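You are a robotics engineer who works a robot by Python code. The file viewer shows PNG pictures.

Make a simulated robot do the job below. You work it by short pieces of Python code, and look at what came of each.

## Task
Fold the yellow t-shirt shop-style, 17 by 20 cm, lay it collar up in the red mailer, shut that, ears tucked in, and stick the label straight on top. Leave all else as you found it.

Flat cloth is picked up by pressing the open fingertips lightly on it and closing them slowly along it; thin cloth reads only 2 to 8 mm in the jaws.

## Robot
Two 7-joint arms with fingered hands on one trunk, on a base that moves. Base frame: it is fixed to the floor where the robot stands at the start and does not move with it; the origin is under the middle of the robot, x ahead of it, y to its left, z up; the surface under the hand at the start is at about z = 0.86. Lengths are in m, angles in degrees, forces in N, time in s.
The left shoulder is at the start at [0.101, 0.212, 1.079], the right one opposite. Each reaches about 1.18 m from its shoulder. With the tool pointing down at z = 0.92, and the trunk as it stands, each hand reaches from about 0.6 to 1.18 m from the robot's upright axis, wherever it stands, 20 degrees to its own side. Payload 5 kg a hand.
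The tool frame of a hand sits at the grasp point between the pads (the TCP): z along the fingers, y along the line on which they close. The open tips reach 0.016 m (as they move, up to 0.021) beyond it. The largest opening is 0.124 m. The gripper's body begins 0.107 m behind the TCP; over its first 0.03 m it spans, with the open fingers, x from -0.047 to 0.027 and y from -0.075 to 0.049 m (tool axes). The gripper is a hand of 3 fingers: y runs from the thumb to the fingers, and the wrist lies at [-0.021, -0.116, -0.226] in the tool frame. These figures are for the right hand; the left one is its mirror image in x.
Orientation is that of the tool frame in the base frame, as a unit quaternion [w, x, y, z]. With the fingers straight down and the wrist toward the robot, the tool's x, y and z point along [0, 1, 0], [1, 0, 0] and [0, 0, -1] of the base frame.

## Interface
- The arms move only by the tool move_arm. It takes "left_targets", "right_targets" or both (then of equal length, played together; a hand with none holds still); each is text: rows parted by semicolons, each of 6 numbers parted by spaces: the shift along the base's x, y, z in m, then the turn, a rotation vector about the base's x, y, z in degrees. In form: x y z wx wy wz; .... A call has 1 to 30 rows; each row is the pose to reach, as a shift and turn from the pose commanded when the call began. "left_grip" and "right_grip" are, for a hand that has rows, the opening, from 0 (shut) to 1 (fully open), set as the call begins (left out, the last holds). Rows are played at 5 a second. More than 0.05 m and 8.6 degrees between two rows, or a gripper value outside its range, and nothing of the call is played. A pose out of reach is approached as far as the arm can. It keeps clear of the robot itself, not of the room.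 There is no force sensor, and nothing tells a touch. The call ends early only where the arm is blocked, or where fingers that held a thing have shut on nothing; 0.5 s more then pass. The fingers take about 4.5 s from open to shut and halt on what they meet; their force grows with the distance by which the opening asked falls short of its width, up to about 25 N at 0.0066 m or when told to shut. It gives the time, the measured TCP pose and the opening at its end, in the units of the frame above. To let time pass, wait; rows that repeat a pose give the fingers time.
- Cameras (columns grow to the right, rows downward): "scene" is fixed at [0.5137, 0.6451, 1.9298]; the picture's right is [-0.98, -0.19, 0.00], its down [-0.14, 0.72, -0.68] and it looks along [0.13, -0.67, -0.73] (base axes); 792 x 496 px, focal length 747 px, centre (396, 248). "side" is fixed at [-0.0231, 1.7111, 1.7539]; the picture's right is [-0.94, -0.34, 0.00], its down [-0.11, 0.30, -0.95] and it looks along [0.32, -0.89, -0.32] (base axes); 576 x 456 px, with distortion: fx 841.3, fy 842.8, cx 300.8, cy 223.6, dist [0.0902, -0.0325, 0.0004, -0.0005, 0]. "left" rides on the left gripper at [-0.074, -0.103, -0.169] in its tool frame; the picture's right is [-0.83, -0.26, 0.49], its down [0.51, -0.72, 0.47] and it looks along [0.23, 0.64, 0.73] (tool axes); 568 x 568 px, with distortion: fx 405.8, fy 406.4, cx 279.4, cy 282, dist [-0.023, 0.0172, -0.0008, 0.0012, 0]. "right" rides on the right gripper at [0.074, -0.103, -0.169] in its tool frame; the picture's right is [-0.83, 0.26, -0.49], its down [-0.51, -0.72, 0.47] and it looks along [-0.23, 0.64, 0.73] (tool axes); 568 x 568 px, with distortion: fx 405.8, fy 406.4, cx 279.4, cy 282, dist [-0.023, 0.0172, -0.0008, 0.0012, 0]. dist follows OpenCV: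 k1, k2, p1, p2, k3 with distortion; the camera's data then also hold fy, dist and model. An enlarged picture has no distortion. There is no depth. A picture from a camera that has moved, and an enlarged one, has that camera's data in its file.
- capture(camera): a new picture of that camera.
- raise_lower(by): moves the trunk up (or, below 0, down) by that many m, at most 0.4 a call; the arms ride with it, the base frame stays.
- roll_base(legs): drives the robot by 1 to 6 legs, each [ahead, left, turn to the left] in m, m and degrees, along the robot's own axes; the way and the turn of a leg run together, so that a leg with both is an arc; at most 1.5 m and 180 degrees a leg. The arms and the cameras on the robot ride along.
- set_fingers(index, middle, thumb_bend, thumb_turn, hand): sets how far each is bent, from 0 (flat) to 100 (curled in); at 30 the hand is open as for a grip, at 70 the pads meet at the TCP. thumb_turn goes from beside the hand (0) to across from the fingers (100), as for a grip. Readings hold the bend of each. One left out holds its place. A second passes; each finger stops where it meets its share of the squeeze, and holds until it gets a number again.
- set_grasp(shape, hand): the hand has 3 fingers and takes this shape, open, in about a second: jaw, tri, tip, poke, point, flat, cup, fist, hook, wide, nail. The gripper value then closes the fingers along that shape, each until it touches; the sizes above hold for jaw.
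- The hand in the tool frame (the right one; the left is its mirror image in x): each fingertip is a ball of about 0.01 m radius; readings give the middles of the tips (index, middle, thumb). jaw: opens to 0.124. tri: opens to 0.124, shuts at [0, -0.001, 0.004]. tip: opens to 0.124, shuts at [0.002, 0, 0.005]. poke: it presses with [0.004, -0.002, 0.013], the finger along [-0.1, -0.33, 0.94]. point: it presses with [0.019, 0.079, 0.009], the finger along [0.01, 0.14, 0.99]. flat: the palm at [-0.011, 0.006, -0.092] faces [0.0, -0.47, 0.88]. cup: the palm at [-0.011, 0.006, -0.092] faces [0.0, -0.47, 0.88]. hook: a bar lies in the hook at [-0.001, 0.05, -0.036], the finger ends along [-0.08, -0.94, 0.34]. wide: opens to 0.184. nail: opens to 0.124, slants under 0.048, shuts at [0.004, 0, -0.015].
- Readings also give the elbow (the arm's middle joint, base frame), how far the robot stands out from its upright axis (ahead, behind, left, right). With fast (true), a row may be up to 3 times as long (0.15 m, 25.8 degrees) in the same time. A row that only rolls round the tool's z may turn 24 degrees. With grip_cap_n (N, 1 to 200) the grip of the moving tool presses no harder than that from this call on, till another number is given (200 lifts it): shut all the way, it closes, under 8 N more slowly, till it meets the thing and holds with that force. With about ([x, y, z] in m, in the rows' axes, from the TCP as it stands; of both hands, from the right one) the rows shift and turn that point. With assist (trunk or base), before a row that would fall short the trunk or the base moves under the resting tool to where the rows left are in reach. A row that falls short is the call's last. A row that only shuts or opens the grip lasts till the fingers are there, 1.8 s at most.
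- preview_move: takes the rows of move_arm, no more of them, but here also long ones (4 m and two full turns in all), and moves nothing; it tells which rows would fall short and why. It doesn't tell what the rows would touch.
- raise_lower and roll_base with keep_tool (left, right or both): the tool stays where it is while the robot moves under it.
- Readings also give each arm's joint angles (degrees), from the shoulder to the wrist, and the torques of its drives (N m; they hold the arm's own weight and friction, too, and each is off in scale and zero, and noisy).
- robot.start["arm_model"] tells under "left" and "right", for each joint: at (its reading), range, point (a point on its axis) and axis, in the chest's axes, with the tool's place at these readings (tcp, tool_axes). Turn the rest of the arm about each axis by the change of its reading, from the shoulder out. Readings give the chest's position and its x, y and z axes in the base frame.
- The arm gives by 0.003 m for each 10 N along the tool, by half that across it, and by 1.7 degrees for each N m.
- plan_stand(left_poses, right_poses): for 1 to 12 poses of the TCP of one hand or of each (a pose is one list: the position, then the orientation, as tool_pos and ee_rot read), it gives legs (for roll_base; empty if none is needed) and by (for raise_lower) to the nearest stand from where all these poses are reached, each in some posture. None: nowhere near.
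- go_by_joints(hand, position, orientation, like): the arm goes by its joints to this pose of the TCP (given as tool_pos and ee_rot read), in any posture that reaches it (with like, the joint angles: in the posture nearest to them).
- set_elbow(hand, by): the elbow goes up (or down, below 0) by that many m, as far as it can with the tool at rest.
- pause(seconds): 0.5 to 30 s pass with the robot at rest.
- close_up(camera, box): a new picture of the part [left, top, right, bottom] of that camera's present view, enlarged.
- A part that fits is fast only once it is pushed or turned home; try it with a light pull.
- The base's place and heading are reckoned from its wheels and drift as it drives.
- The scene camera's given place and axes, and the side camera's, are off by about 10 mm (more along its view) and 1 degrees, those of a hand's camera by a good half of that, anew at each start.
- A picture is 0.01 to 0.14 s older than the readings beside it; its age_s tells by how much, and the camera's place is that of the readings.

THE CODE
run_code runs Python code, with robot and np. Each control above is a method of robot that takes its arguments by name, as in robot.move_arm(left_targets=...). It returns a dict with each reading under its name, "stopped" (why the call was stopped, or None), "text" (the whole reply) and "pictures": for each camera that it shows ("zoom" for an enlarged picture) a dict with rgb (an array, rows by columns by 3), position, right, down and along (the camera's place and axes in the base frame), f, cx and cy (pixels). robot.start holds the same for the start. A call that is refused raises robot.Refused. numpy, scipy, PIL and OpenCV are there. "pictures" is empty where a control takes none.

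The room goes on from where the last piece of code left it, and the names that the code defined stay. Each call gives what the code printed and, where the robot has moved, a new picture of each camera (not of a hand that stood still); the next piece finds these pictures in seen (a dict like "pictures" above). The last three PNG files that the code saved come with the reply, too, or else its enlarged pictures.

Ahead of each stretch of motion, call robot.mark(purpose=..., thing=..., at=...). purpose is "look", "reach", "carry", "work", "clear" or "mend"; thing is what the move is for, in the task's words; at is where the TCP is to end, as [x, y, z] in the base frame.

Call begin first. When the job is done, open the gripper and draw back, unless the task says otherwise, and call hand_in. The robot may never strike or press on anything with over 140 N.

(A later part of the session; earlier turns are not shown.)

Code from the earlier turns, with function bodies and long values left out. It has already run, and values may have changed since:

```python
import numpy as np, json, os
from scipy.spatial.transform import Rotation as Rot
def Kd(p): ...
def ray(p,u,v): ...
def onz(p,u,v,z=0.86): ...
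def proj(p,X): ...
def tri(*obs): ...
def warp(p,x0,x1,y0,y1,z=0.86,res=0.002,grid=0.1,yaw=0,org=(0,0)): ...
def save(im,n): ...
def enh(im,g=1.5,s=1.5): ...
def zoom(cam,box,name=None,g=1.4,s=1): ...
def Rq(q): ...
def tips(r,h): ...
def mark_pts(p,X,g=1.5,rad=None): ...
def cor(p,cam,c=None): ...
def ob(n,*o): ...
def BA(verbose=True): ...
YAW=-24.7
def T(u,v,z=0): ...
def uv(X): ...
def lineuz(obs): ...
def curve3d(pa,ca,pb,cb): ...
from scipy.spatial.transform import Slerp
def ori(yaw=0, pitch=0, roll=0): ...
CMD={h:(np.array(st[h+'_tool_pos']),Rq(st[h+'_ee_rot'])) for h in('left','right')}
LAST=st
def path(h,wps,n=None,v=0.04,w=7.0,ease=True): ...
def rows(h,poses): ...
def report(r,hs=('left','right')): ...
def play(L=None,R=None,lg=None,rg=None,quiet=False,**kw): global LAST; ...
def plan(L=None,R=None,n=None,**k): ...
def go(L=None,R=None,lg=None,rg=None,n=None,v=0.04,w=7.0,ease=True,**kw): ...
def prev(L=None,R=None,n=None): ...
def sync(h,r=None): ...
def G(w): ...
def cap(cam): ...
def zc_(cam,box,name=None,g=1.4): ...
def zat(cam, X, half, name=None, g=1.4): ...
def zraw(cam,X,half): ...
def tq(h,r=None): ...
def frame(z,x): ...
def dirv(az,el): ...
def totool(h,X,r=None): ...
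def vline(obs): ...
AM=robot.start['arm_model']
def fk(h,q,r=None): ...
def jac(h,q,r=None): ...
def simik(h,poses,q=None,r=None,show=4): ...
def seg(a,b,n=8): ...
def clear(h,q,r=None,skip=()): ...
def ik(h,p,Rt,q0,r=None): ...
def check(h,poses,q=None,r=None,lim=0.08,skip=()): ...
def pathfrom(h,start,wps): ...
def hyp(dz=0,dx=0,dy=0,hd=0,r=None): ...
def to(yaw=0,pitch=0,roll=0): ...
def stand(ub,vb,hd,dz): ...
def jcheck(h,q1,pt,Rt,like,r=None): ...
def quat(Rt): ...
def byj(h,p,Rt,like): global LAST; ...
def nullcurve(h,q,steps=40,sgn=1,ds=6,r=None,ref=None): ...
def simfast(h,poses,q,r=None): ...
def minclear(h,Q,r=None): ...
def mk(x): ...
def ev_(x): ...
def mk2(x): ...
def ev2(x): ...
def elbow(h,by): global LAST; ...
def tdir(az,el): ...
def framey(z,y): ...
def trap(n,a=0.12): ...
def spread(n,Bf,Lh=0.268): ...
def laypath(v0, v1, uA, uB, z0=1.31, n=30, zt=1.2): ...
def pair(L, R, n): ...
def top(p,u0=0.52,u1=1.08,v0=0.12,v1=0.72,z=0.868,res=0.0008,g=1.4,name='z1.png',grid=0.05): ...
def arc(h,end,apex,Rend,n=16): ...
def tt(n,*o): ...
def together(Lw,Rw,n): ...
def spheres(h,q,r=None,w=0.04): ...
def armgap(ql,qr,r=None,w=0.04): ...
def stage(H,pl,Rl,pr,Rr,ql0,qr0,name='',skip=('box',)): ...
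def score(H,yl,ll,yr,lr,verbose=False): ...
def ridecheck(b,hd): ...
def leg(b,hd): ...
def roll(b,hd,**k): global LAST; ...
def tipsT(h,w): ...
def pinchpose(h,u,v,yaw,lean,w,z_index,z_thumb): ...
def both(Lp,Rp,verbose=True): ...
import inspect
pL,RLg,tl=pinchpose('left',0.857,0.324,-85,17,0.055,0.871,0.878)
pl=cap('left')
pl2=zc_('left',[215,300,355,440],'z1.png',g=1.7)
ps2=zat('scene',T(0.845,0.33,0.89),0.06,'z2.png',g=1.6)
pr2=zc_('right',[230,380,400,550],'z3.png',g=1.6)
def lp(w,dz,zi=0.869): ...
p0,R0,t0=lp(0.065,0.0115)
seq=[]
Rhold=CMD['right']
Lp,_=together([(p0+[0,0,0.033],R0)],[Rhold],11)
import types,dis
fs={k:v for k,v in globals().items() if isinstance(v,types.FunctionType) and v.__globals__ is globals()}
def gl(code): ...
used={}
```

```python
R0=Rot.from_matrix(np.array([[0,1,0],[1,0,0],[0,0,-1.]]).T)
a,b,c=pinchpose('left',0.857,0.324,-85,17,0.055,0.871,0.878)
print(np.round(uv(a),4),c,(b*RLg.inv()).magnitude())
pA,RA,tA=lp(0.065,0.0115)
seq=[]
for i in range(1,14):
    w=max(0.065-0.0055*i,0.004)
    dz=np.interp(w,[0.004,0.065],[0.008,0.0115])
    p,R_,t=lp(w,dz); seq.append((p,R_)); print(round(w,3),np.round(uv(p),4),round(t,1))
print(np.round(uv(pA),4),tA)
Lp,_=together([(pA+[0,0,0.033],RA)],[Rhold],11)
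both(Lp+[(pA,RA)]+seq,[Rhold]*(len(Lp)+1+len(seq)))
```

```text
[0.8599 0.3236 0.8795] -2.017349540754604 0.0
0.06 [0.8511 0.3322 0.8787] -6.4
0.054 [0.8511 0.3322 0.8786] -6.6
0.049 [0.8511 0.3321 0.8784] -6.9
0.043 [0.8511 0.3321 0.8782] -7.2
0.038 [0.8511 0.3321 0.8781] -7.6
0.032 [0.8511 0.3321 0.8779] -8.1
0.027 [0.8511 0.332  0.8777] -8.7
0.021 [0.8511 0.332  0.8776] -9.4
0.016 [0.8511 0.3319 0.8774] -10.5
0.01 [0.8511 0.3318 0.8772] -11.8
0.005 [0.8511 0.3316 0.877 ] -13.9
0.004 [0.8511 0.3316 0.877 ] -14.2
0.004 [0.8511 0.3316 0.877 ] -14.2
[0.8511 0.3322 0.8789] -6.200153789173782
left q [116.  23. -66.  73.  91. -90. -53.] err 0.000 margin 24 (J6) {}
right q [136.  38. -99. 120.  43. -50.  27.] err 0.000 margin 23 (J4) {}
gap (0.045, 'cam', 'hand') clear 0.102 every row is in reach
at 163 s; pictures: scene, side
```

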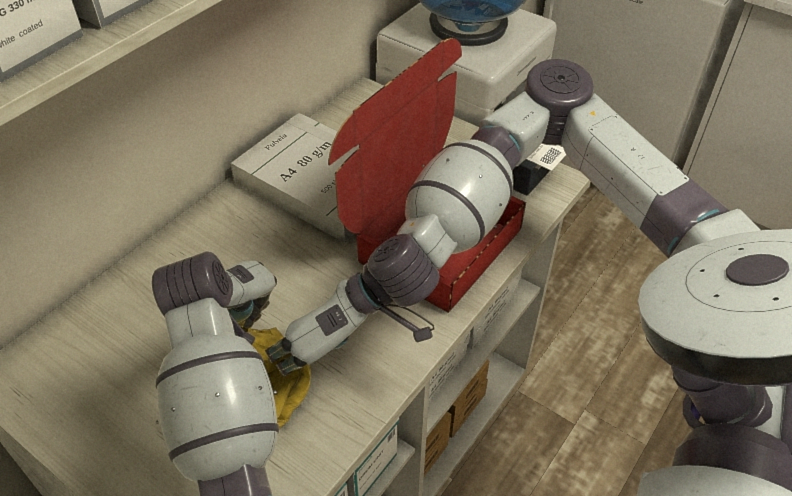

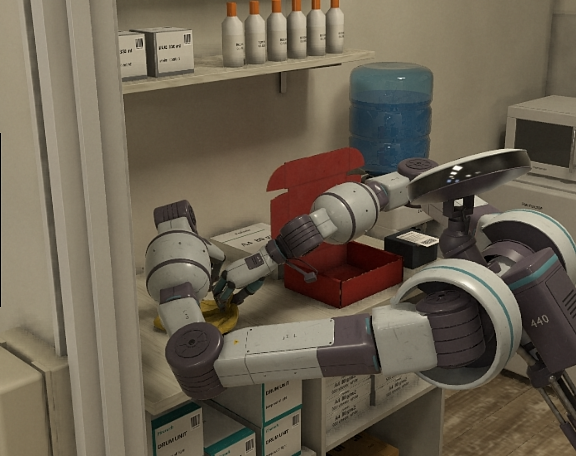

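```python
robot.mark(purpose="mend",thing="yellow t-shirt",at=list(map(float,pA)))
Ldn=[(pA+[0,0,d],RA) for d in (0.027,0.017,0.008,0.002,0)]
play(Lp+Ldn,None,lg=G(0.065))
for h in ('left',):
    print(h, [np.round(uv(t),4) for t in tips(LAST,h)], LAST[h+'_width'], LAST[h+'_bend'], LAST[h+'_joint torques'])
pl=cap('left'); pr=cap('right')
pl2=zc_('left',[150,130,568,548],'z1.png')
pr2=zc_('right',[200,350,418,568],'z2.png')
zat('scene',T(0.84,0.32,0.89),0.1,'z3.png')
```

```text
left t=166.9 [ 0.9116 -0.0535  0.8796] err mm [-0.4  0.3  0.7] deg [-0.  -0.2 -0.1] w 0.0657 elbow uv [0.47 0.61 0.99] q [113.7, 24.6, -62.0, 73.5, 95.5, -87.7, -55.1]
left [array([0.8431, 0.2913, 0.8697]), array([0.868 , 0.2907, 0.8706]), array([0.8497, 0.377 , 0.8794])] 0.0657 [49.0, 49.0, 49.0, 100.0] [49.82, 1.84, 14.51, 4.95, 1.04, 0.13, 0.35]
at 167 s; pictures: scene, left, side, z1.png, z2.png, z3.png
```

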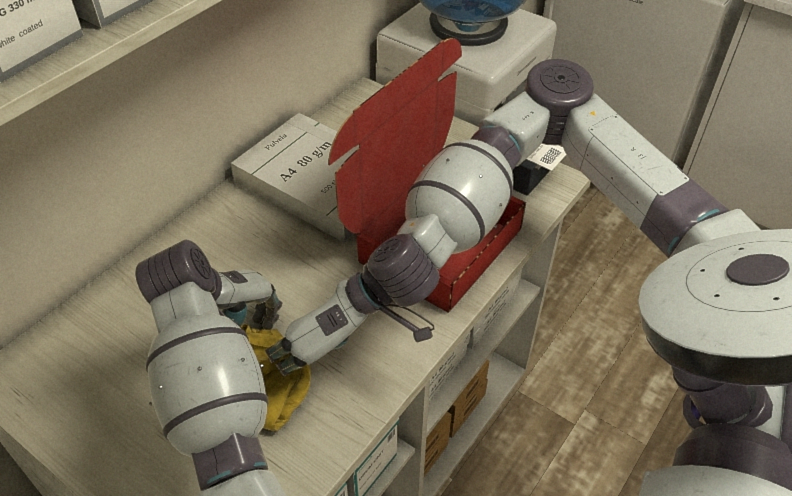

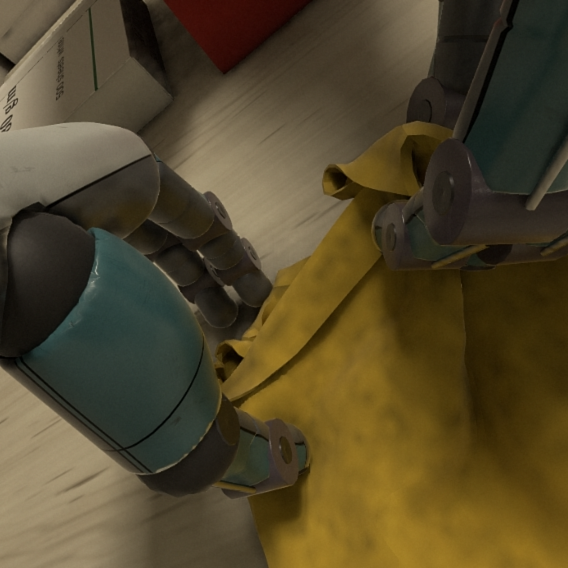

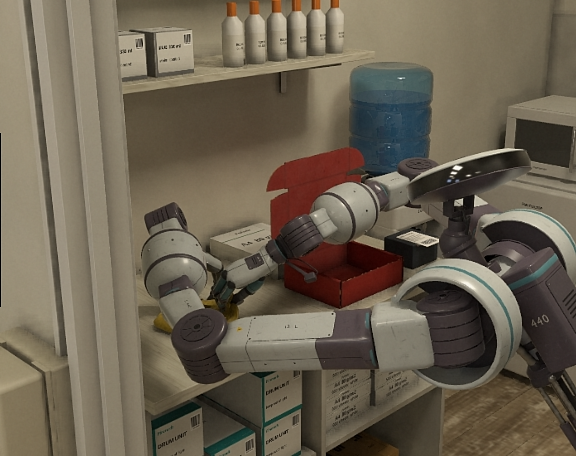

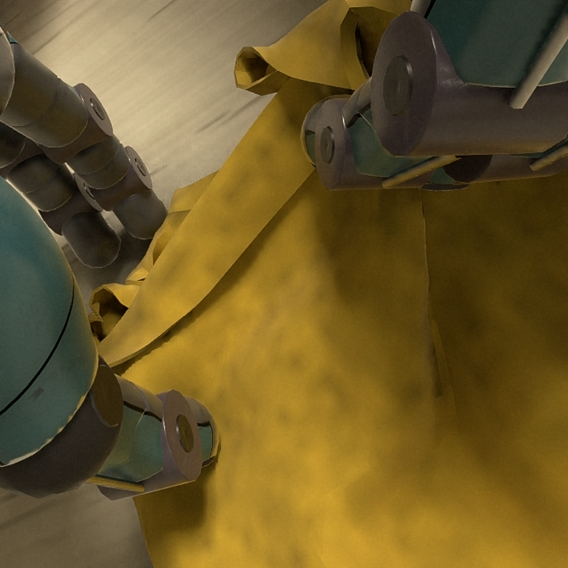

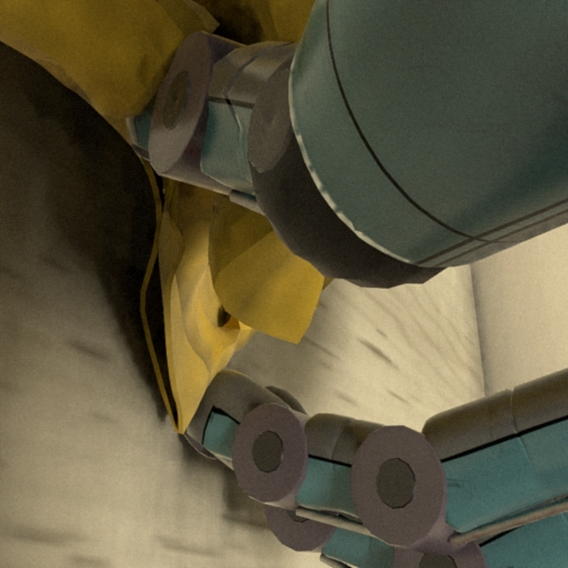

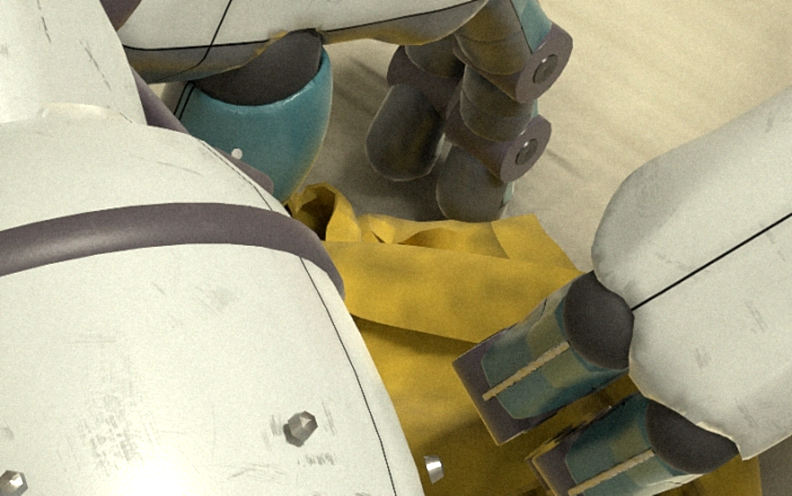

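```python
dzp=np.array([0,0,-0.0022])
play([(pA+dzp,RA)],None)
print([np.round(uv(t),4) for t in tips(LAST,'left')])
play([(p+dzp,R_) for p,R_ in seq]+[(seq[-1][0]+dzp,seq[-1][1])],None,lg=0.0)
print([np.round(uv(t),4) for t in tips(LAST,'left')], LAST['left_width'], LAST['left_bend'])
pl=cap('left'); pr=cap('right')
pl2=zc_('left',[150,130,568,548],'z1.png')
pr2=zc_('right',[200,350,418,568],'z2.png')
zat('scene',T(0.84,0.32,0.89),0.1,'z3.png')
```

```text
left t=167.5 [ 0.9112 -0.0538  0.879 ] err mm [-0.8  0.   2.3] deg [-0.2 -0.3 -0.2] w 0.0653 elbow uv [0.47 0.61 0.99] q [113.6, 24.6, -62.0, 73.5, 95.4, -87.6, -55.2]
[array([0.8429, 0.2908, 0.8691]), array([0.8678, 0.2902, 0.8701]), array([0.8488, 0.3749, 0.8796])]
left t=170.7 [ 0.9113 -0.0543  0.8773] err mm [-0.5  0.1  2.5] deg [-0.1 -0.2 -0.1] w 0.0026 elbow uv [0.49 0.6  1.01] q [116.5, 23.2, -66.3, 73.5, 91.8, -89.8, -52.9]
[array([0.8402, 0.3287, 0.8716]), array([0.8669, 0.3304, 0.8728]), array([0.8497, 0.3548, 0.878 ])] 0.0026 [71.0, 71.0, 63.0, 100.0]
at 171 s; pictures: scene, left, side, z1.png, z2.png, z3.png
```

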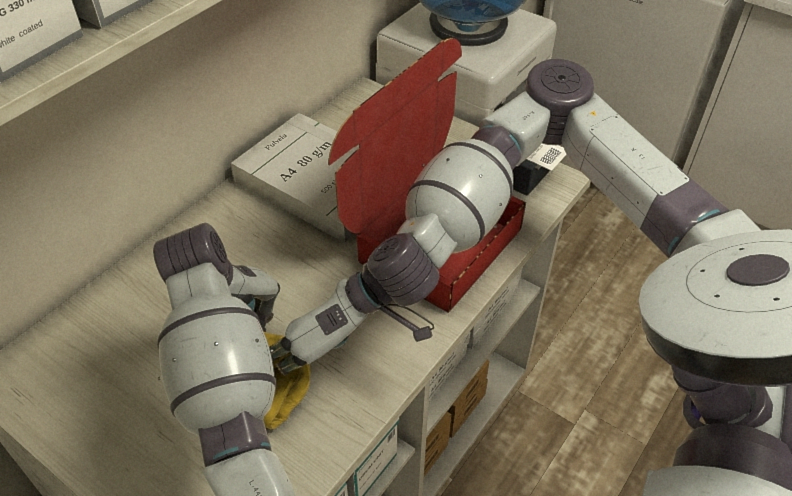

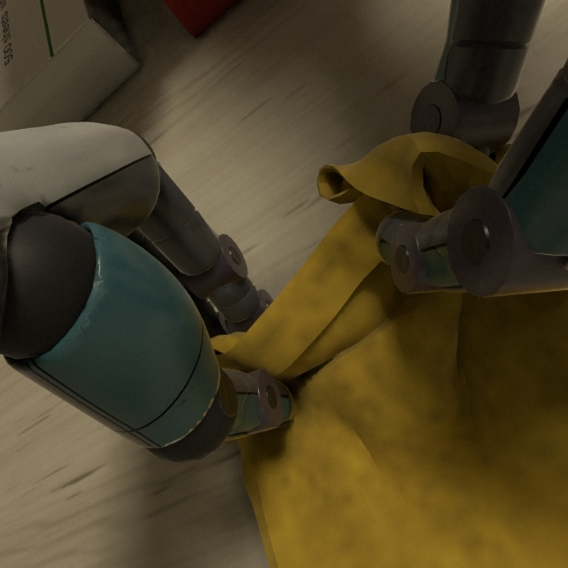

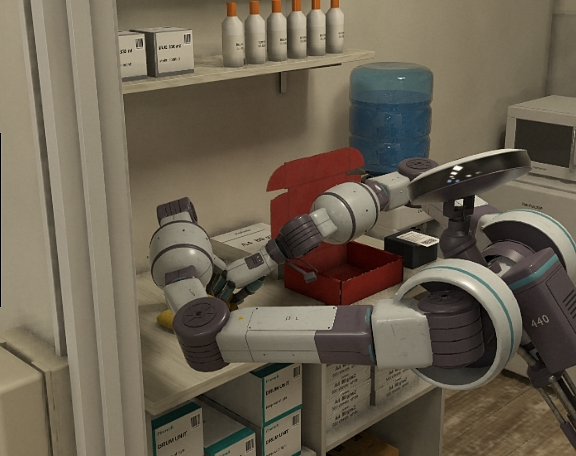

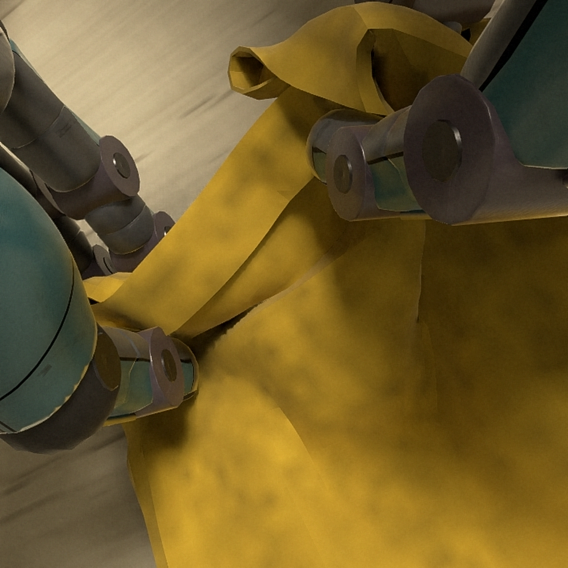

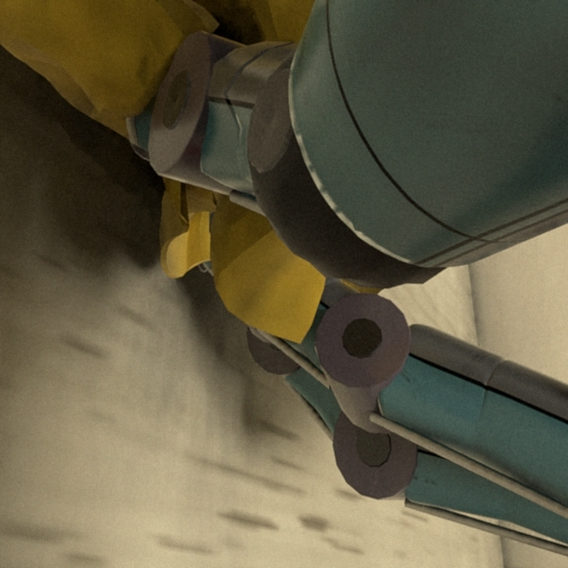

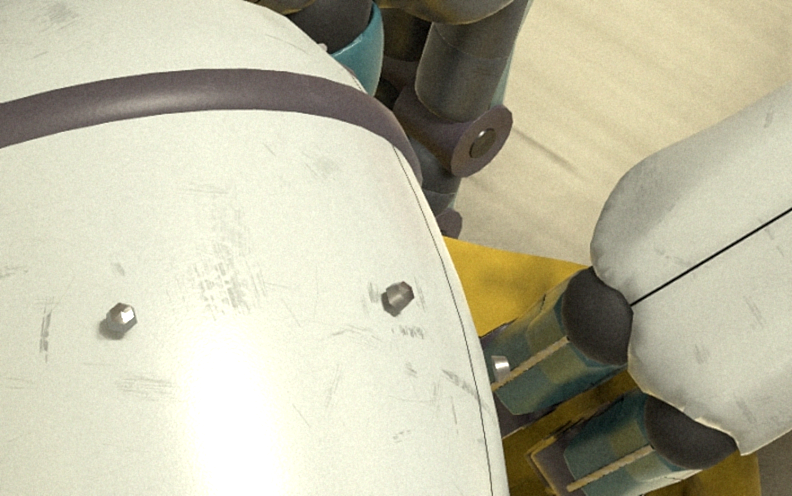

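```python
robot.mark(purpose="carry",thing="yellow t-shirt",at=list(map(float,T(0.668,-0.005,0.90))))
_,RLc,_=pinchpose('left',0.85,0.33,-88,10,0.055,0.87,0.878)
RRc=CMD['right'][1]
Lw=[(T(0.852,0.334,0.915),CMD['left'][1]),(T(0.853,0.350,0.965),RLc)]
Rw=[(T(0.750,0.336,0.928),RRc),(T(0.750,0.355,0.967),RRc)]
Lp,Rp=together(Lw,Rw,9)
both(Lp,Rp)
play(Lp,Rp)
for h in ('left','right'):
    print(h, [np.round(uv(t),3) for t in tips(LAST,h)], LAST[h+'_width'], LAST[h+'_bend'])
pl=cap('left'); pr=cap('right')
pl2=zc_('left',[150,130,568,548],'z1.png')
pr2=zc_('right',[60,120,508,568],'z2.png')
zat('side',T(0.80,0.39,0.92),0.17,'z3.png')
```

```text
left q [118.  28. -59.  76.  97. -87. -56.] err 0.000 margin 23 (J6) {}
right q [140.  35. -97. 118.  49. -52.  26.] err 0.000 margin 23 (J4) {}
gap (0.046, 'cam', 'hand') clear 0.102 every row is in reach
left t=173.7 [ 0.9214 -0.0379  0.9652] err mm [0.2 0.6 0.2] deg [ 0.3 -0.2 -0. ] w 0.0 elbow uv [0.46 0.63 1.03] q [117.6, 27.6, -58.9, 76.6, 97.2, -87.1, -56.0]
right t=173.7 [0.829  0.0088 0.9674] err mm [-0.7 -0.3  0.4] deg [0.2 0.  0.1] w 0.0003 elbow uv [ 0.61 -0.22  1.17] q [140.3, 34.9, -97.4, 118.0, 49.4, -51.2, 26.1]
left [array([0.849, 0.347, 0.959]), array([0.87 , 0.349, 0.963]), array([0.856, 0.373, 0.963])] 0.0 [70.0, 71.0, 64.0, 100.0]
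right [array([0.747, 0.371, 0.961]), array([0.765, 0.356, 0.971]), array([0.747, 0.346, 0.961])] 0.0003 [68.0, 71.0, 70.0, 100.0]
at 174 s; pictures: scene, right, left, side, z1.png, z2.png, z3.png
```

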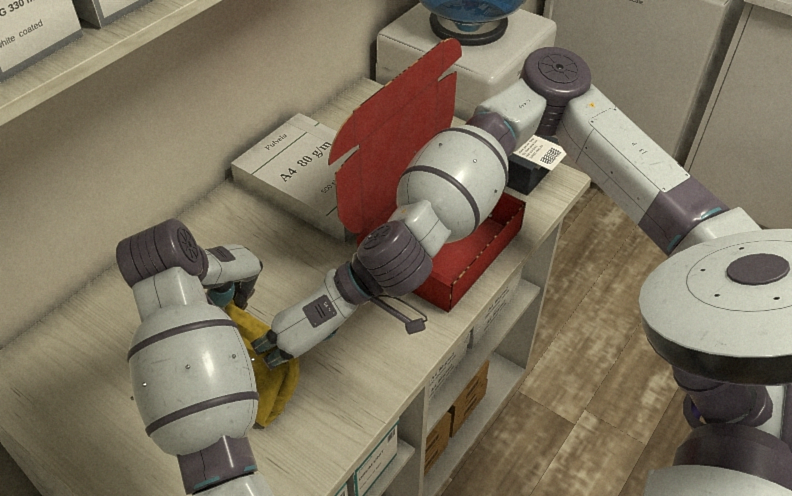

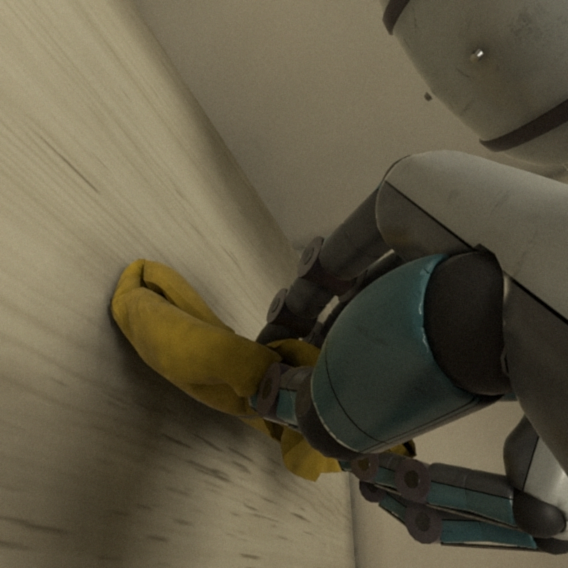

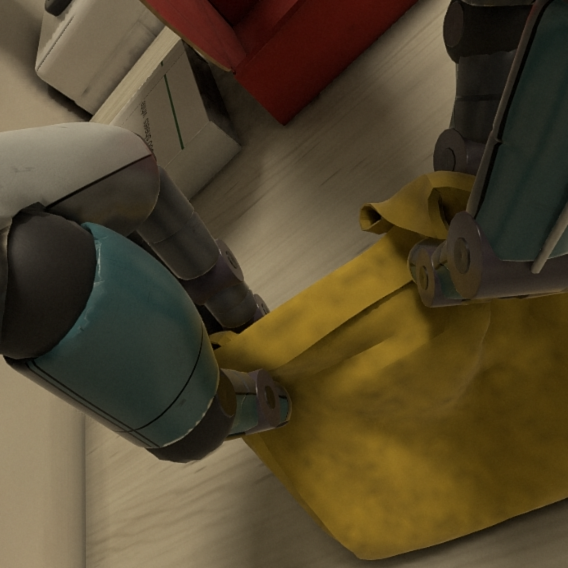

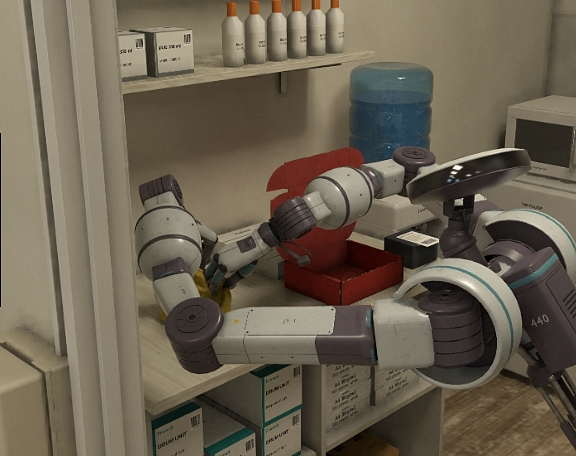

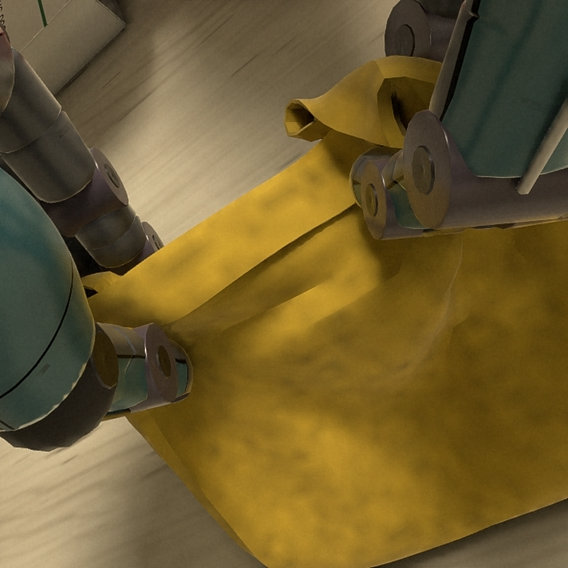

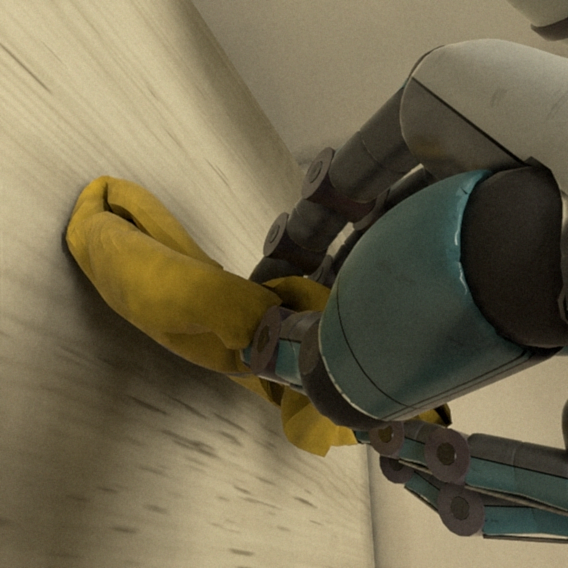

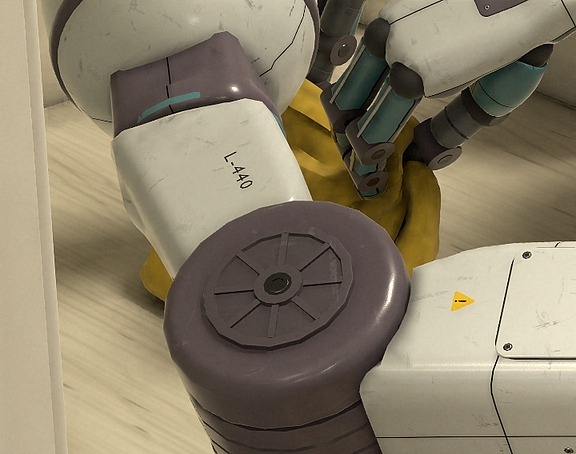

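```python
H=stand(-0.08,-0.04,0,0)
print({k:H[k] for k in H if 'chest' in k or 'robot' in k})
qL=np.array(LAST['left_joint angles']);qR=np.array(LAST['right_joint angles'])
out=simfast('left',[CMD['left']],qL)
print(type(out), out)
print(minclear('left',np.array([qL])))
print(clear('left',qL))
print(armgap(qL,qR))
print(fk('left',qL,H))
print(AM['left'] if isinstance(AM,dict) else AM)
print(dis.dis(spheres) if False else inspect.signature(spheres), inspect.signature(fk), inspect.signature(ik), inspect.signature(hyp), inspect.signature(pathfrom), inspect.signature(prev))
```

```text
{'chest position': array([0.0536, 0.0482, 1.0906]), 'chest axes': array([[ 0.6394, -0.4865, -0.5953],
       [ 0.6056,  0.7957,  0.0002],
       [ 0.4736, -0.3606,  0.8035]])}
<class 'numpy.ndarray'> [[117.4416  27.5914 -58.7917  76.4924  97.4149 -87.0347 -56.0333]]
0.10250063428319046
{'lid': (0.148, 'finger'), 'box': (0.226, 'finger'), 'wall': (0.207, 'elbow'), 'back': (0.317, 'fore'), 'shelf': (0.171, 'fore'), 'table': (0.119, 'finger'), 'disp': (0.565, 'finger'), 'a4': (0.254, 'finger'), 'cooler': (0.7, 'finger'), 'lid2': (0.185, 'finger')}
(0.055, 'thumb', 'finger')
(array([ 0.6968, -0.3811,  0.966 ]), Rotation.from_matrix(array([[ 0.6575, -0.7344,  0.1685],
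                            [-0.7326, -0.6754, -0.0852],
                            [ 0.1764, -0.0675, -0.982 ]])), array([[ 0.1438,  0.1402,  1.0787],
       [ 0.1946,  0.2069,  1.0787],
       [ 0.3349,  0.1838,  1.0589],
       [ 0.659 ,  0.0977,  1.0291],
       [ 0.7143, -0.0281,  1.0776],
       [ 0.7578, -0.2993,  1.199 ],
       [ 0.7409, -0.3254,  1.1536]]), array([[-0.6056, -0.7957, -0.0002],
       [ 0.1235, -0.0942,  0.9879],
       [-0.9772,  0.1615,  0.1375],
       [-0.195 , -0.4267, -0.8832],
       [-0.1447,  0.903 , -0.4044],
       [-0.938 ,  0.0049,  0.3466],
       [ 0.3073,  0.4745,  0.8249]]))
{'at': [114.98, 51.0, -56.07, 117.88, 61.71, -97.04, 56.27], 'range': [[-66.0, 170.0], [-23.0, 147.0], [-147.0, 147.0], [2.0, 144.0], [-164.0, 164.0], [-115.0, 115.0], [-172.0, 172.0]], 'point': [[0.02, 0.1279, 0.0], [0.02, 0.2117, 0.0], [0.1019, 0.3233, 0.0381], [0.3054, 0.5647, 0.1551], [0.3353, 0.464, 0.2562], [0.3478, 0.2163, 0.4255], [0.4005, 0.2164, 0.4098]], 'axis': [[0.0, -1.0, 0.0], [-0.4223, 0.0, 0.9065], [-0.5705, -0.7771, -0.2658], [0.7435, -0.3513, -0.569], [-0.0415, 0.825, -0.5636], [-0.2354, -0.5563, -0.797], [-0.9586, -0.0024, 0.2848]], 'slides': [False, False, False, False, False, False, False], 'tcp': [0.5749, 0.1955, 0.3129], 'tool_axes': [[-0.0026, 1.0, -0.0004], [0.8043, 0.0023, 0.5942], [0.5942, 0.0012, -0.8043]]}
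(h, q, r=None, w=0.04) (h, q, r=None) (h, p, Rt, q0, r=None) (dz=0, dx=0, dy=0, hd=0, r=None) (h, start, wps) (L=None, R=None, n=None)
at 174 s; pictures: none, as the robot has not moved
```

```python
LIM={h:np.array(AM[h]['range']) for h in ('left','right')}
def margin(h,Q):
    Q=np.atleast_2d(Q); m=np.minimum(Q-LIM[h][:,0],LIM[h][:,1]-Q); j=np.unravel_index(m.argmin(),m.shape); return round(float(m.min())),'J%d'%(j[1]+1)
def clr(h,Q,r=None,lim=0.06,skip=()):
    best={}
    for q in np.atleast_2d(Q):
        for k,(d,nm) in clear(h,q,r).items():
            if k in skip: continue
            if d<lim and (k not in best or d<best[k][0]): best[k]=(d,nm)
    return best
def simp(h,start,wps,q,r=None,n=12):
    poses=[];prevp=start
    for (p,R_) in wps:
        sl=Slerp([0,1],Rot.concatenate([prevp[1],R_]))
        for s in np.linspace(0,1,n+1)[1:]:
            poses.append((prevp[0]+(p-prevp[0])*s,sl(s)))
        prevp=(p,R_)
    Q=simfast(h,poses,q,r)
    err=np.linalg.norm(fk(h,Q[-1],r)[0]-wps[-1][0])
    return Q,err
def HL(yaw,lean,dz=0.005): return pinchpose('left',0.8,0.3,yaw,lean,0.055,0.87,0.87+dz)[1]
def HR(yaw,lean,dz=0.005): return pinchpose('right',0.8,0.3,yaw,lean,0.055,0.87+dz,0.87)[1]
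def tryall(ub,vb,hd,dzt=0,leanL=16,leanR=-25):
    RL1=HL(-84,leanL);RR1=HR(88,leanR)
    Lw=[(T(0.85,0.375,1.03),RL1),(T(0.778,0.33,1.13),RL1)]
    Rw=[(T(0.747,0.378,1.03),RR1),(T(0.675,0.328,1.13),RR1)]
    QL,e1=simp('left',CMD['left'],Lw,qL);QR,e2=simp('right',CMD['right'],Rw,qR)
    print('lift',np.round(QL[-1]),np.round(QR[-1]),margin('left',QL),margin('right',QR),clr('left',QL),clr('right',QR),min(armgap(a,b) for a,b in zip(QL[::3],QR[::3])))
    cl={};cr={}
    for s in np.linspace(0,1,9):
        Hs=stand(0.028+(ub-0.028)*s,0.124+(vb-0.124)*s,11.8+(hd-11.8)*s,dzt*s)
        for d,h,q in((cl,'left',QL[-1]),(cr,'right',QR[-1])):
            for k,v in clr(h,q,Hs).items():
                if k not in d or v<d[k]: d[k]=v
    print('ride',cl,cr)
    H=stand(ub,vb,hd,dzt)
    sL=fk('left',QL[-1],H)[:2];sR=fk('right',QR[-1],H)[:2]
    print('at',np.round(uv(sL[0]),3),np.round(uv(sR[0]),3))
    RL2=HL(-88,leanL);RR2=HR(86,leanR)
    Lw=[(T(0.768,-0.13,1.10),RL2),(T(0.772,-0.14,1.02),RL2),(T(0.772,-0.05,0.97),RL2),(T(0.772,-0.01,0.89),RL2)]
    Rw=[(T(0.665,-0.13,1.10),RR2),(T(0.669,-0.14,1.02),RR2),(T(0.669,-0.05,0.97),RR2),(T(0.669,-0.01,0.89),RR2)]
    QL2,e1=simp('left',sL,Lw,QL[-1],H,6);QR2,e2=simp('right',sR,Rw,QR[-1],H,6)
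    print('lay',np.round(QL2[-1]),np.round(QR2[-1]),round(e1,4),round(e2,4),margin('left',QL2),margin('right',QR2),clr('left',QL2,H,skip=('box','table')),clr('right',QR2,H,skip=('box','table')),min(armgap(a,b,H) for a,b in zip(QL2[::3],QR2[::3])))
    print('elbows',np.round(uv(fk('left',QL2[-1],H)[2][3]),2),np.round(uv(fk('right',QR2[-1],H)[2][3]),2))
for st in [(-0.08,-0.04,0),(-0.06,-0.05,0),(-0.10,-0.05,0)]:
    print(st); tryall(*st)
```

```text
(-0.08, -0.04, 0)
lift [126.  32. -53.  89. 100. -89. -41.] [154.  38. -90. 116.  89. -53.   4.] (26, 'J6') (16, 'J1') {} {} (0.042, 'cam', 'hand')
ride {'shelf': (0.058, 'fore'), 'lid': (-0.002, 'tip'), 'lid2': (0.011, 'finger')} {}
at [ 0.716 -0.042  1.13 ] [ 0.621 -0.001  1.13 ]
lay [110.  41. -62.  98.  81. -69. -29.] [130.  40. -94. 110.  95. -37. -37.] 0.0 0.0 (28, 'J6') (18, 'J1') {'lid': (0.011, 'tip'), 'lid2': (0.011, 'tip')} {} (0.045, 'thumb', 'finger')
elbows [0.52 0.47 0.98] [ 0.32 -0.5   1.1 ]
(-0.06, -0.05, 0)
lift [126.  32. -53.  89. 100. -89. -41.] [154.  38. -90. 116.  89. -53.   4.] (26, 'J6') (16, 'J1') {} {} (0.042, 'cam', 'hand')
ride {'shelf': (0.058, 'fore'), 'lid': (-0.01, 'tip'), 'lid2': (0.003, 'finger')} {}
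at [ 0.736 -0.052  1.13 ] [ 0.641 -0.011  1.13 ]
lay [109.  43. -62. 102.  81. -69. -27.] [131.  40. -94. 114.  92. -36. -32.] 0.0 0.0 (28, 'J6') (18, 'J1') {'lid': (0.011, 'tip'), 'lid2': (0.011, 'tip')} {} (0.045, 'thumb', 'finger')
elbows [0.53 0.48 0.98] [ 0.33 -0.51  1.11]
(-0.1, -0.05, 0)
lift [126.  32. -53.  89. 100. -89. -41.] [154.  38. -90. 116.  89. -53.   4.] (26, 'J6') (16, 'J1') {} {} (0.042, 'cam', 'hand')
ride {'shelf': (0.058, 'fore'), 'lid': (0.005, 'tip'), 'lid2': (0.014, 'finger')} {}
at [ 0.696 -0.052  1.13 ] [ 0.601 -0.011  1.13 ]
lay [110.  41. -62.  95.  82. -69. -32.] [130.  38. -93. 107.  96. -37. -38.] 0.0 0.0 (28, 'J6') (18, 'J1') {'lid': (0.011, 'tip'), 'lid2': (0.011, 'tip')} {} (0.045, 'thumb', 'finger')
elbows [0.5  0.46 0.98] [ 0.31 -0.5   1.1 ]
at 174 s; pictures: none, as the robot has not moved
```

```python
def basenow():
    x,y,hd=LAST['robot x, y, heading']; X=uv(np.array([x,y,0.])); return X[0],X[1],hd-YAW
def stand(ub,vb,hd,dz=0):
    x,y,h0=LAST['robot x, y, heading']
    Rz=Rot.from_euler('z',hd+YAW-h0,degrees=True)
    b=T(ub,vb,0.)
    r=dict(LAST)
    r['chest position']=Rz.apply(np.array(LAST['chest position'])-[x,y,0])+b+[0,0,dz]
    r['chest axes']=Rz.apply(np.array(LAST['chest axes']))
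    return r
print(basenow()); Hh=stand(*basenow()); print(Hh['chest position'],LAST['chest position'])
for st in [(-0.08,-0.04,0),(-0.06,-0.05,0),(-0.10,-0.05,0)]:
    print(st); tryall(*st)
```

```text
(np.float64(0.028148467791047165), np.float64(0.12378789828176412), 11.799999999999999)
[0.1577 0.0831 1.0906] [0.1577, 0.0831, 1.0906]
(-0.08, -0.04, 0)
lift [126.  32. -53.  89. 100. -89. -41.] [154.  38. -90. 116.  89. -53.   4.] (26, 'J6') (16, 'J1') {} {} (0.042, 'cam', 'hand')
ride {'lid': (0.044, 'finger'), 'lid2': (0.052, 'finger')} {}
at [0.696 0.009 1.13 ] [0.595 0.028 1.13 ]
lay [111.  32. -62.  88.  87. -71. -44.] [133.  43. -97. 112.  81. -36. -17.] 0.0 0.0 (28, 'J6') (17, 'J1') {'lid': (0.011, 'tip'), 'lid2': (0.011, 'tip')} {} (0.046, 'thumb', 'finger')
elbows [0.43 0.4  0.98] [ 0.39 -0.55  1.12]
(-0.06, -0.05, 0)
lift [126.  32. -53.  89. 100. -89. -41.] [154.  38. -90. 116.  89. -53.   4.] (26, 'J6') (16, 'J1') {} {} (0.042, 'cam', 'hand')
ride {'lid': (0.033, 'tip'), 'lid2': (0.041, 'finger')} {}
at [ 0.716 -0.001  1.13 ] [0.615 0.018 1.13 ]
lay [110.  34. -61.  92.  87. -71. -42.] [133.  43. -97. 115.  77. -36. -12.] 0.0 0.0 (28, 'J6') (17, 'J1') {'lid': (0.011, 'tip'), 'lid2': (0.011, 'tip')} {} (0.046, 'thumb', 'finger')
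elbows [0.44 0.41 0.98] [ 0.41 -0.56  1.12]
(-0.1, -0.05, 0)
lift [126.  32. -53.  89. 100. -89. -41.] [154.  38. -90. 116.  89. -53.   4.] (26, 'J6') (16, 'J1') {} {} (0.042, 'cam', 'hand')
ride {'lid': (0.049, 'finger'), 'lid2': (0.059, 'finger')} {}
at [ 0.676 -0.001  1.13 ] [0.575 0.018 1.13 ]
lay [111.  31. -61.  84.  88. -72. -47.] [133.  41. -97. 109.  83. -36. -19.] 0.0 0.0 (28, 'J6') (17, 'J1') {'lid': (0.011, 'tip'), 'lid2': (0.011, 'tip')} {} (0.046, 'thumb', 'finger')
elbows [0.41 0.38 0.98] [ 0.39 -0.54  1.12]
at 174 s; pictures: none, as the robot has not moved
```

```python
tryall(-0.12,-0.05,0)
RL1=HL(-84,16);RR1=HR(88,-28)
Lw=[(T(0.850,0.380,1.03),RL1),(T(0.82,0.365,1.10),RL1),(T(0.790,0.33,1.13),RL1)]
Rw=[(T(0.746,0.384,1.03),RR1),(T(0.716,0.368,1.10),RR1),(T(0.686,0.330,1.13),RR1)]
Lp,Rp=together(Lw,Rw,16)
both(Lp,Rp)
play(Lp,Rp)
for h in ('left','right'):
    print(h, [np.round(uv(t),3) for t in tips(LAST,h)], LAST[h+'_width'], LAST[h+'_bend'])
pl=cap('left'); pr=cap('right')
zat('scene',T(0.74,0.33,1.05),0.17,'z1.png')
pr2=zc_('right',[0,120,448,568],'z2.png')
zat('side',T(0.74,0.33,1.05),0.17,'z3.png')
```

```text
lift [126.  32. -53.  89. 100. -89. -41.] [154.  38. -90. 116.  89. -53.   4.] (26, 'J6') (16, 'J1') {} {} (0.042, 'cam', 'hand')
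ride {'lid': (0.055, 'finger')} {}
at [ 0.656 -0.001  1.13 ] [0.555 0.018 1.13 ]
lay [112.  29. -61.  80.  88. -72. -49.] [132.  40. -97. 106.  86. -36. -23.] 0.0 0.0 (28, 'J6') (18, 'J1') {'lid': (0.011, 'tip'), 'lid2': (0.011, 'tip')} {} (0.046, 'thumb', 'finger')
elbows [0.4  0.37 0.99] [ 0.37 -0.54  1.11]
left q [126.  31. -54.  87. 100. -89. -42.] err 0.000 margin 26 (J6) {}
right q [154.  38. -91. 116.  85. -52.   5.] err 0.000 margin 15 (J1) {}
gap (0.042, 'cam', 'hand') clear 0.092 every row is in reach
left t=177.4 [ 0.8554 -0.0298  1.13  ] err mm [-0.2  0.5  0. ] deg [-0.   0.  -0.1] w 0.0 elbow uv [0.45 0.66 1.09] q [125.9, 30.7, -53.3, 87.0, 100.1, -88.8, -42.4]
right t=177.4 [0.7614 0.0136 1.1302] err mm [0.3 0.4 0.2] deg [ 0.1 -0.   0.1] w 0.0003 elbow uv [ 0.58 -0.25  1.24] q [151.1, 38.3, -86.7, 116.0, 84.2, -54.5, 4.8]
left [array([0.786, 0.326, 1.123]), array([0.807, 0.329, 1.13 ]), array([0.791, 0.352, 1.128])] 0.0 [70.0, 71.0, 64.0, 100.0]
right [array([0.68 , 0.346, 1.124]), array([0.702, 0.335, 1.132]), array([0.683, 0.322, 1.124])] 0.0003 [68.0, 71.0, 70.0, 100.0]
at 178 s; pictures: scene, right, left, side, z1.png, z2.png, z3.png
```

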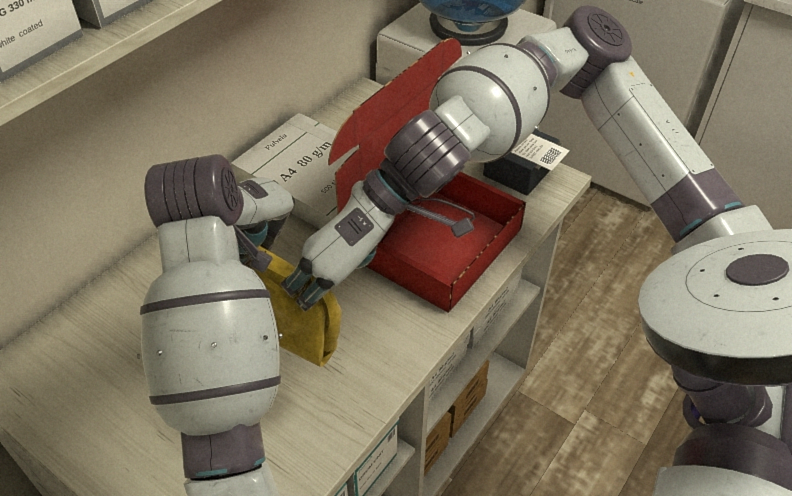

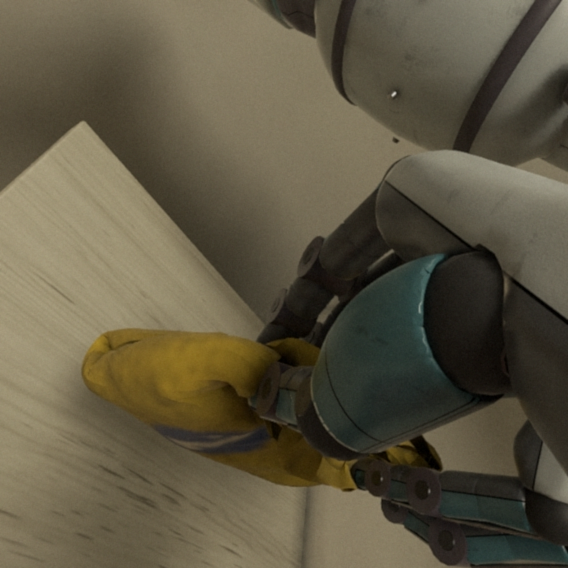

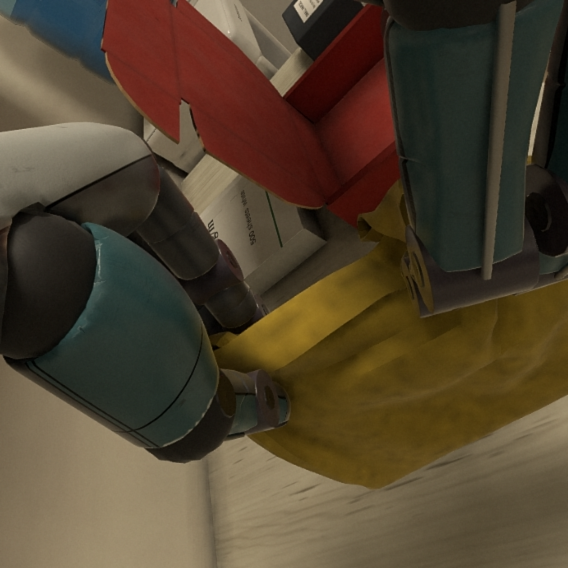

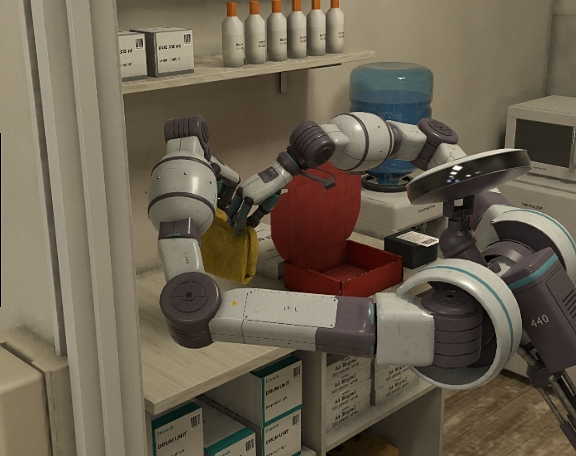

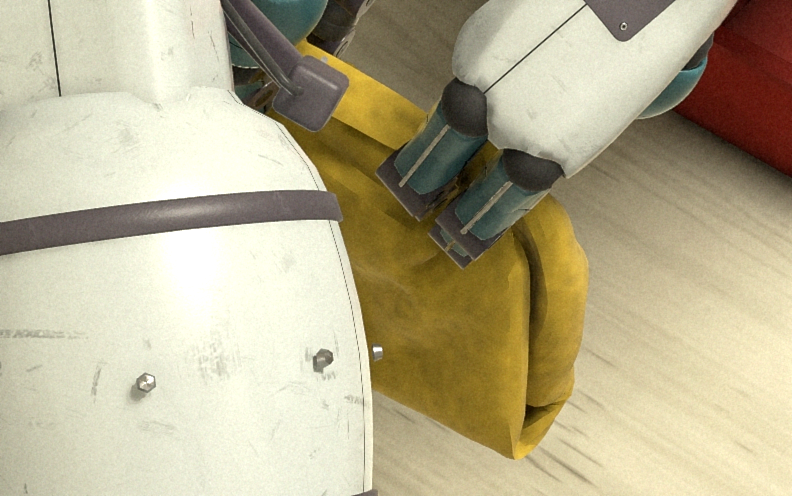

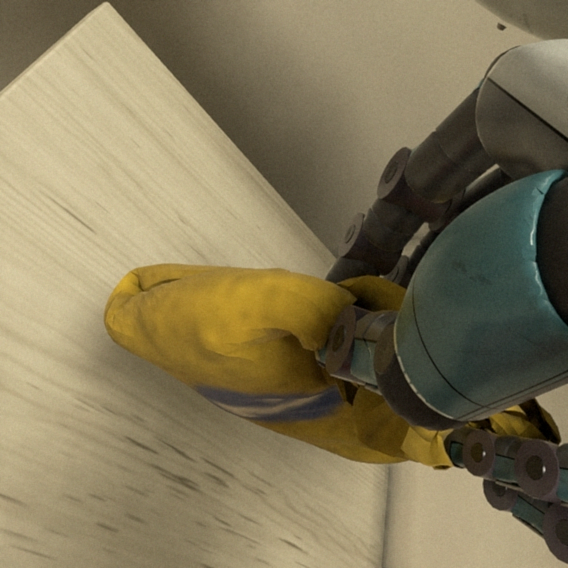

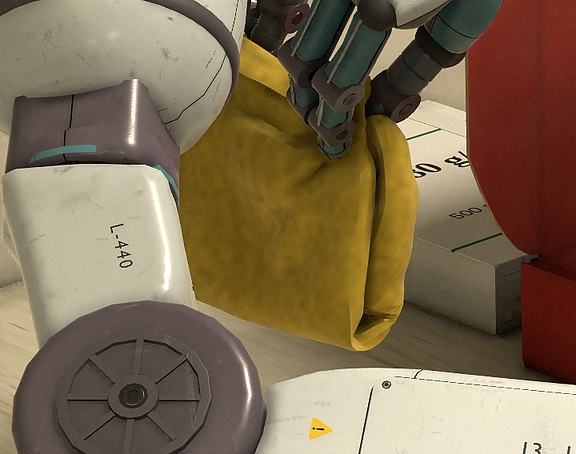

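```python
a=zat('scene',T(0.74,0.33,1.05),0.17,'z1.png'); b=zat('side',T(0.74,0.33,1.05),0.17,'z1.png')
tt('near bottom',(a,517,458),(b,358,350))
tt('near bottom inner',(a,526,408),(b,364,318))
tt('near edge mid',(a,586,262),(b,417,185))
def onv(p,x,y,v):
    o=uv(p['position']); d=uv(onz(p,x,y,p['position'][2]-0.1))-o; return o+d*(v-o[1])/d[1]
for v in (0.33,0.345,0.36):
    print(v,'far bottom',np.round(onv(pl,378,488,v),3),'far top',np.round(onv(pl,250,437,v),3),'bottom mid',np.round(onv(pl,568,397,v),3), 'side bottom',np.round(onv(b,195,300,v),3))
print('right cam near bottom',[np.round(onv(pr,82,370,v),3) for v in (0.32,0.33,0.345)])
import os; os.remove('z1.png')
```

```text
near bottom [0.6493 0.3603 1.0079] [0.0013, 0.0013]
near bottom inner [0.6567 0.3466 1.0217] [0.0003, 0.0003]
near edge mid [0.6444 0.3147 1.0976] [0.0, 0.0]
0.33 far bottom [1.017 0.33  0.68 ] far top [0.866 0.33  1.067] bottom mid [0.719 0.33  0.789] side bottom [0.835 0.33  0.979]
0.345 far bottom [0.954 0.345 0.784] far top [0.83  0.345 1.102] bottom mid [0.709 0.345 0.874] side bottom [0.815 0.345 0.989]
0.36 far bottom [0.89  0.36  0.889] far top [0.794 0.36  1.137] bottom mid [0.699 0.36  0.959] side bottom [0.796 0.36  0.998]
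right cam near bottom [array([0.636, 0.32 , 1.042]), array([0.646, 0.33 , 1.023]), array([0.66 , 0.345, 0.994])]
at 181 s; pictures: 389_zoom.png, 391_zoom.png
```

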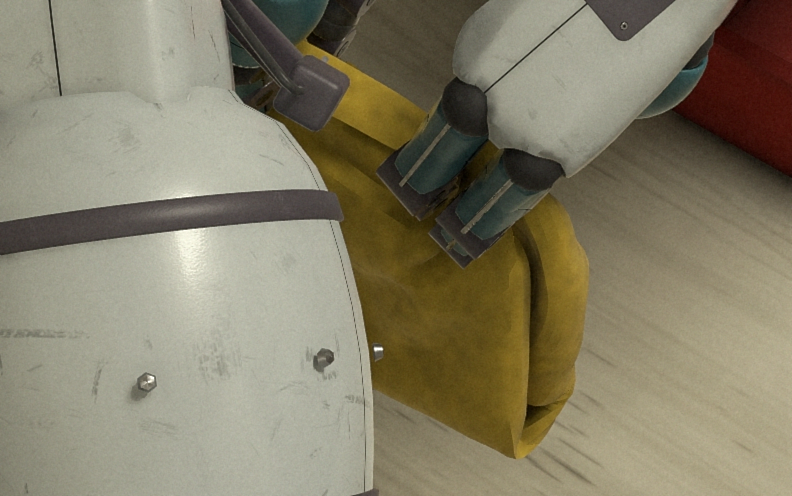

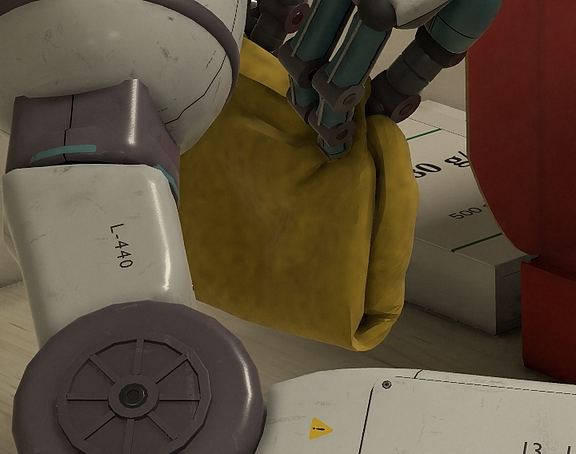

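```python
qL=np.array(LAST['left_joint angles']);qR=np.array(LAST['right_joint angles'])
u0_,v0_,h0_=basenow()
for s in np.linspace(0,1,7):
    Hs=stand(u0_+(-0.12-u0_)*s,v0_+(-0.05-v0_)*s,h0_*(1-s))
    print(round(s,2),np.round(uv(fk('left',qL,Hs)[0]),3),clr('left',qL,Hs,0.08),clr('right',qR,Hs,0.08))
b=T(-0.12,-0.05,0)[:2]
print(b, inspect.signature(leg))
try: print(leg(b,YAW))
except Exception as e: print(e)
```

```text
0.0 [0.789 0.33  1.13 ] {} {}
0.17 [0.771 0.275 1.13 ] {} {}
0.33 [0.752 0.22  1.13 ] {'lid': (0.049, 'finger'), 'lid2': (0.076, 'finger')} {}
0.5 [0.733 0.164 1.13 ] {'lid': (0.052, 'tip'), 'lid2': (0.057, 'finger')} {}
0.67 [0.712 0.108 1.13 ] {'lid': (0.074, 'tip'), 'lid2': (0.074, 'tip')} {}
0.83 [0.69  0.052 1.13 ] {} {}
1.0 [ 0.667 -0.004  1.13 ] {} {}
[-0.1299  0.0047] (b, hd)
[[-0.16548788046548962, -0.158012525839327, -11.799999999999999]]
at 181 s; pictures: none, as the robot has not moved
```

```python
robot.mark(purpose="carry",thing="yellow t-shirt",at=list(map(float,T(0.667,-0.03,0.89))))
roll(b,YAW)
print(basenow(), LAST['stopped'])
for h in ('left','right'):
    print(h, np.round(uv(CMD[h][0]),3),[np.round(uv(t),3) for t in tips(LAST,h)], LAST[h+'_width'], LAST[h+'_bend'])
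pl=cap('left'); pr=cap('right')
a=zat('scene',T(0.68,-0.03,1.0),0.22,'z1.png')
bb=zat('side',T(0.68,-0.03,1.0),0.22,'z2.png')
```

```text
left t=183.6 [ 0.6032 -0.2869  1.1298] err mm [0. 0. 0.] deg [0. 0. 0.] w 0.0 elbow uv [0.4  0.38 1.09] q [125.9, 30.7, -53.3, 87.0, 100.1, -88.8, -42.3]
right t=183.6 [ 0.5202 -0.2255  1.1301] err mm [0. 0. 0.] deg [0. 0. 0.] w 0.0003 elbow uv [ 0.34 -0.53  1.24] q [151.1, 38.3, -86.7, 116.0, 84.3, -54.4, 4.7]
[-0.1349, 0.002, -24.6] []
(np.float64(-0.12339348729595694), np.float64(-0.05455325190071181), 0.09999999999999787) None
left [ 0.668 -0.009  1.13 ] [array([ 0.664, -0.012,  1.123]), array([ 0.684, -0.014,  1.13 ]), array([0.674, 0.012, 1.127])] 0.0 [70.0, 71.0, 64.0, 100.0]
right [0.567 0.013 1.13 ] [array([0.563, 0.027, 1.124]), array([0.583, 0.013, 1.132]), array([0.562, 0.003, 1.124])] 0.0003 [68.0, 71.0, 69.0, 100.0]
at 184 s; pictures: scene, right, left, side, z1.png, z2.png
```

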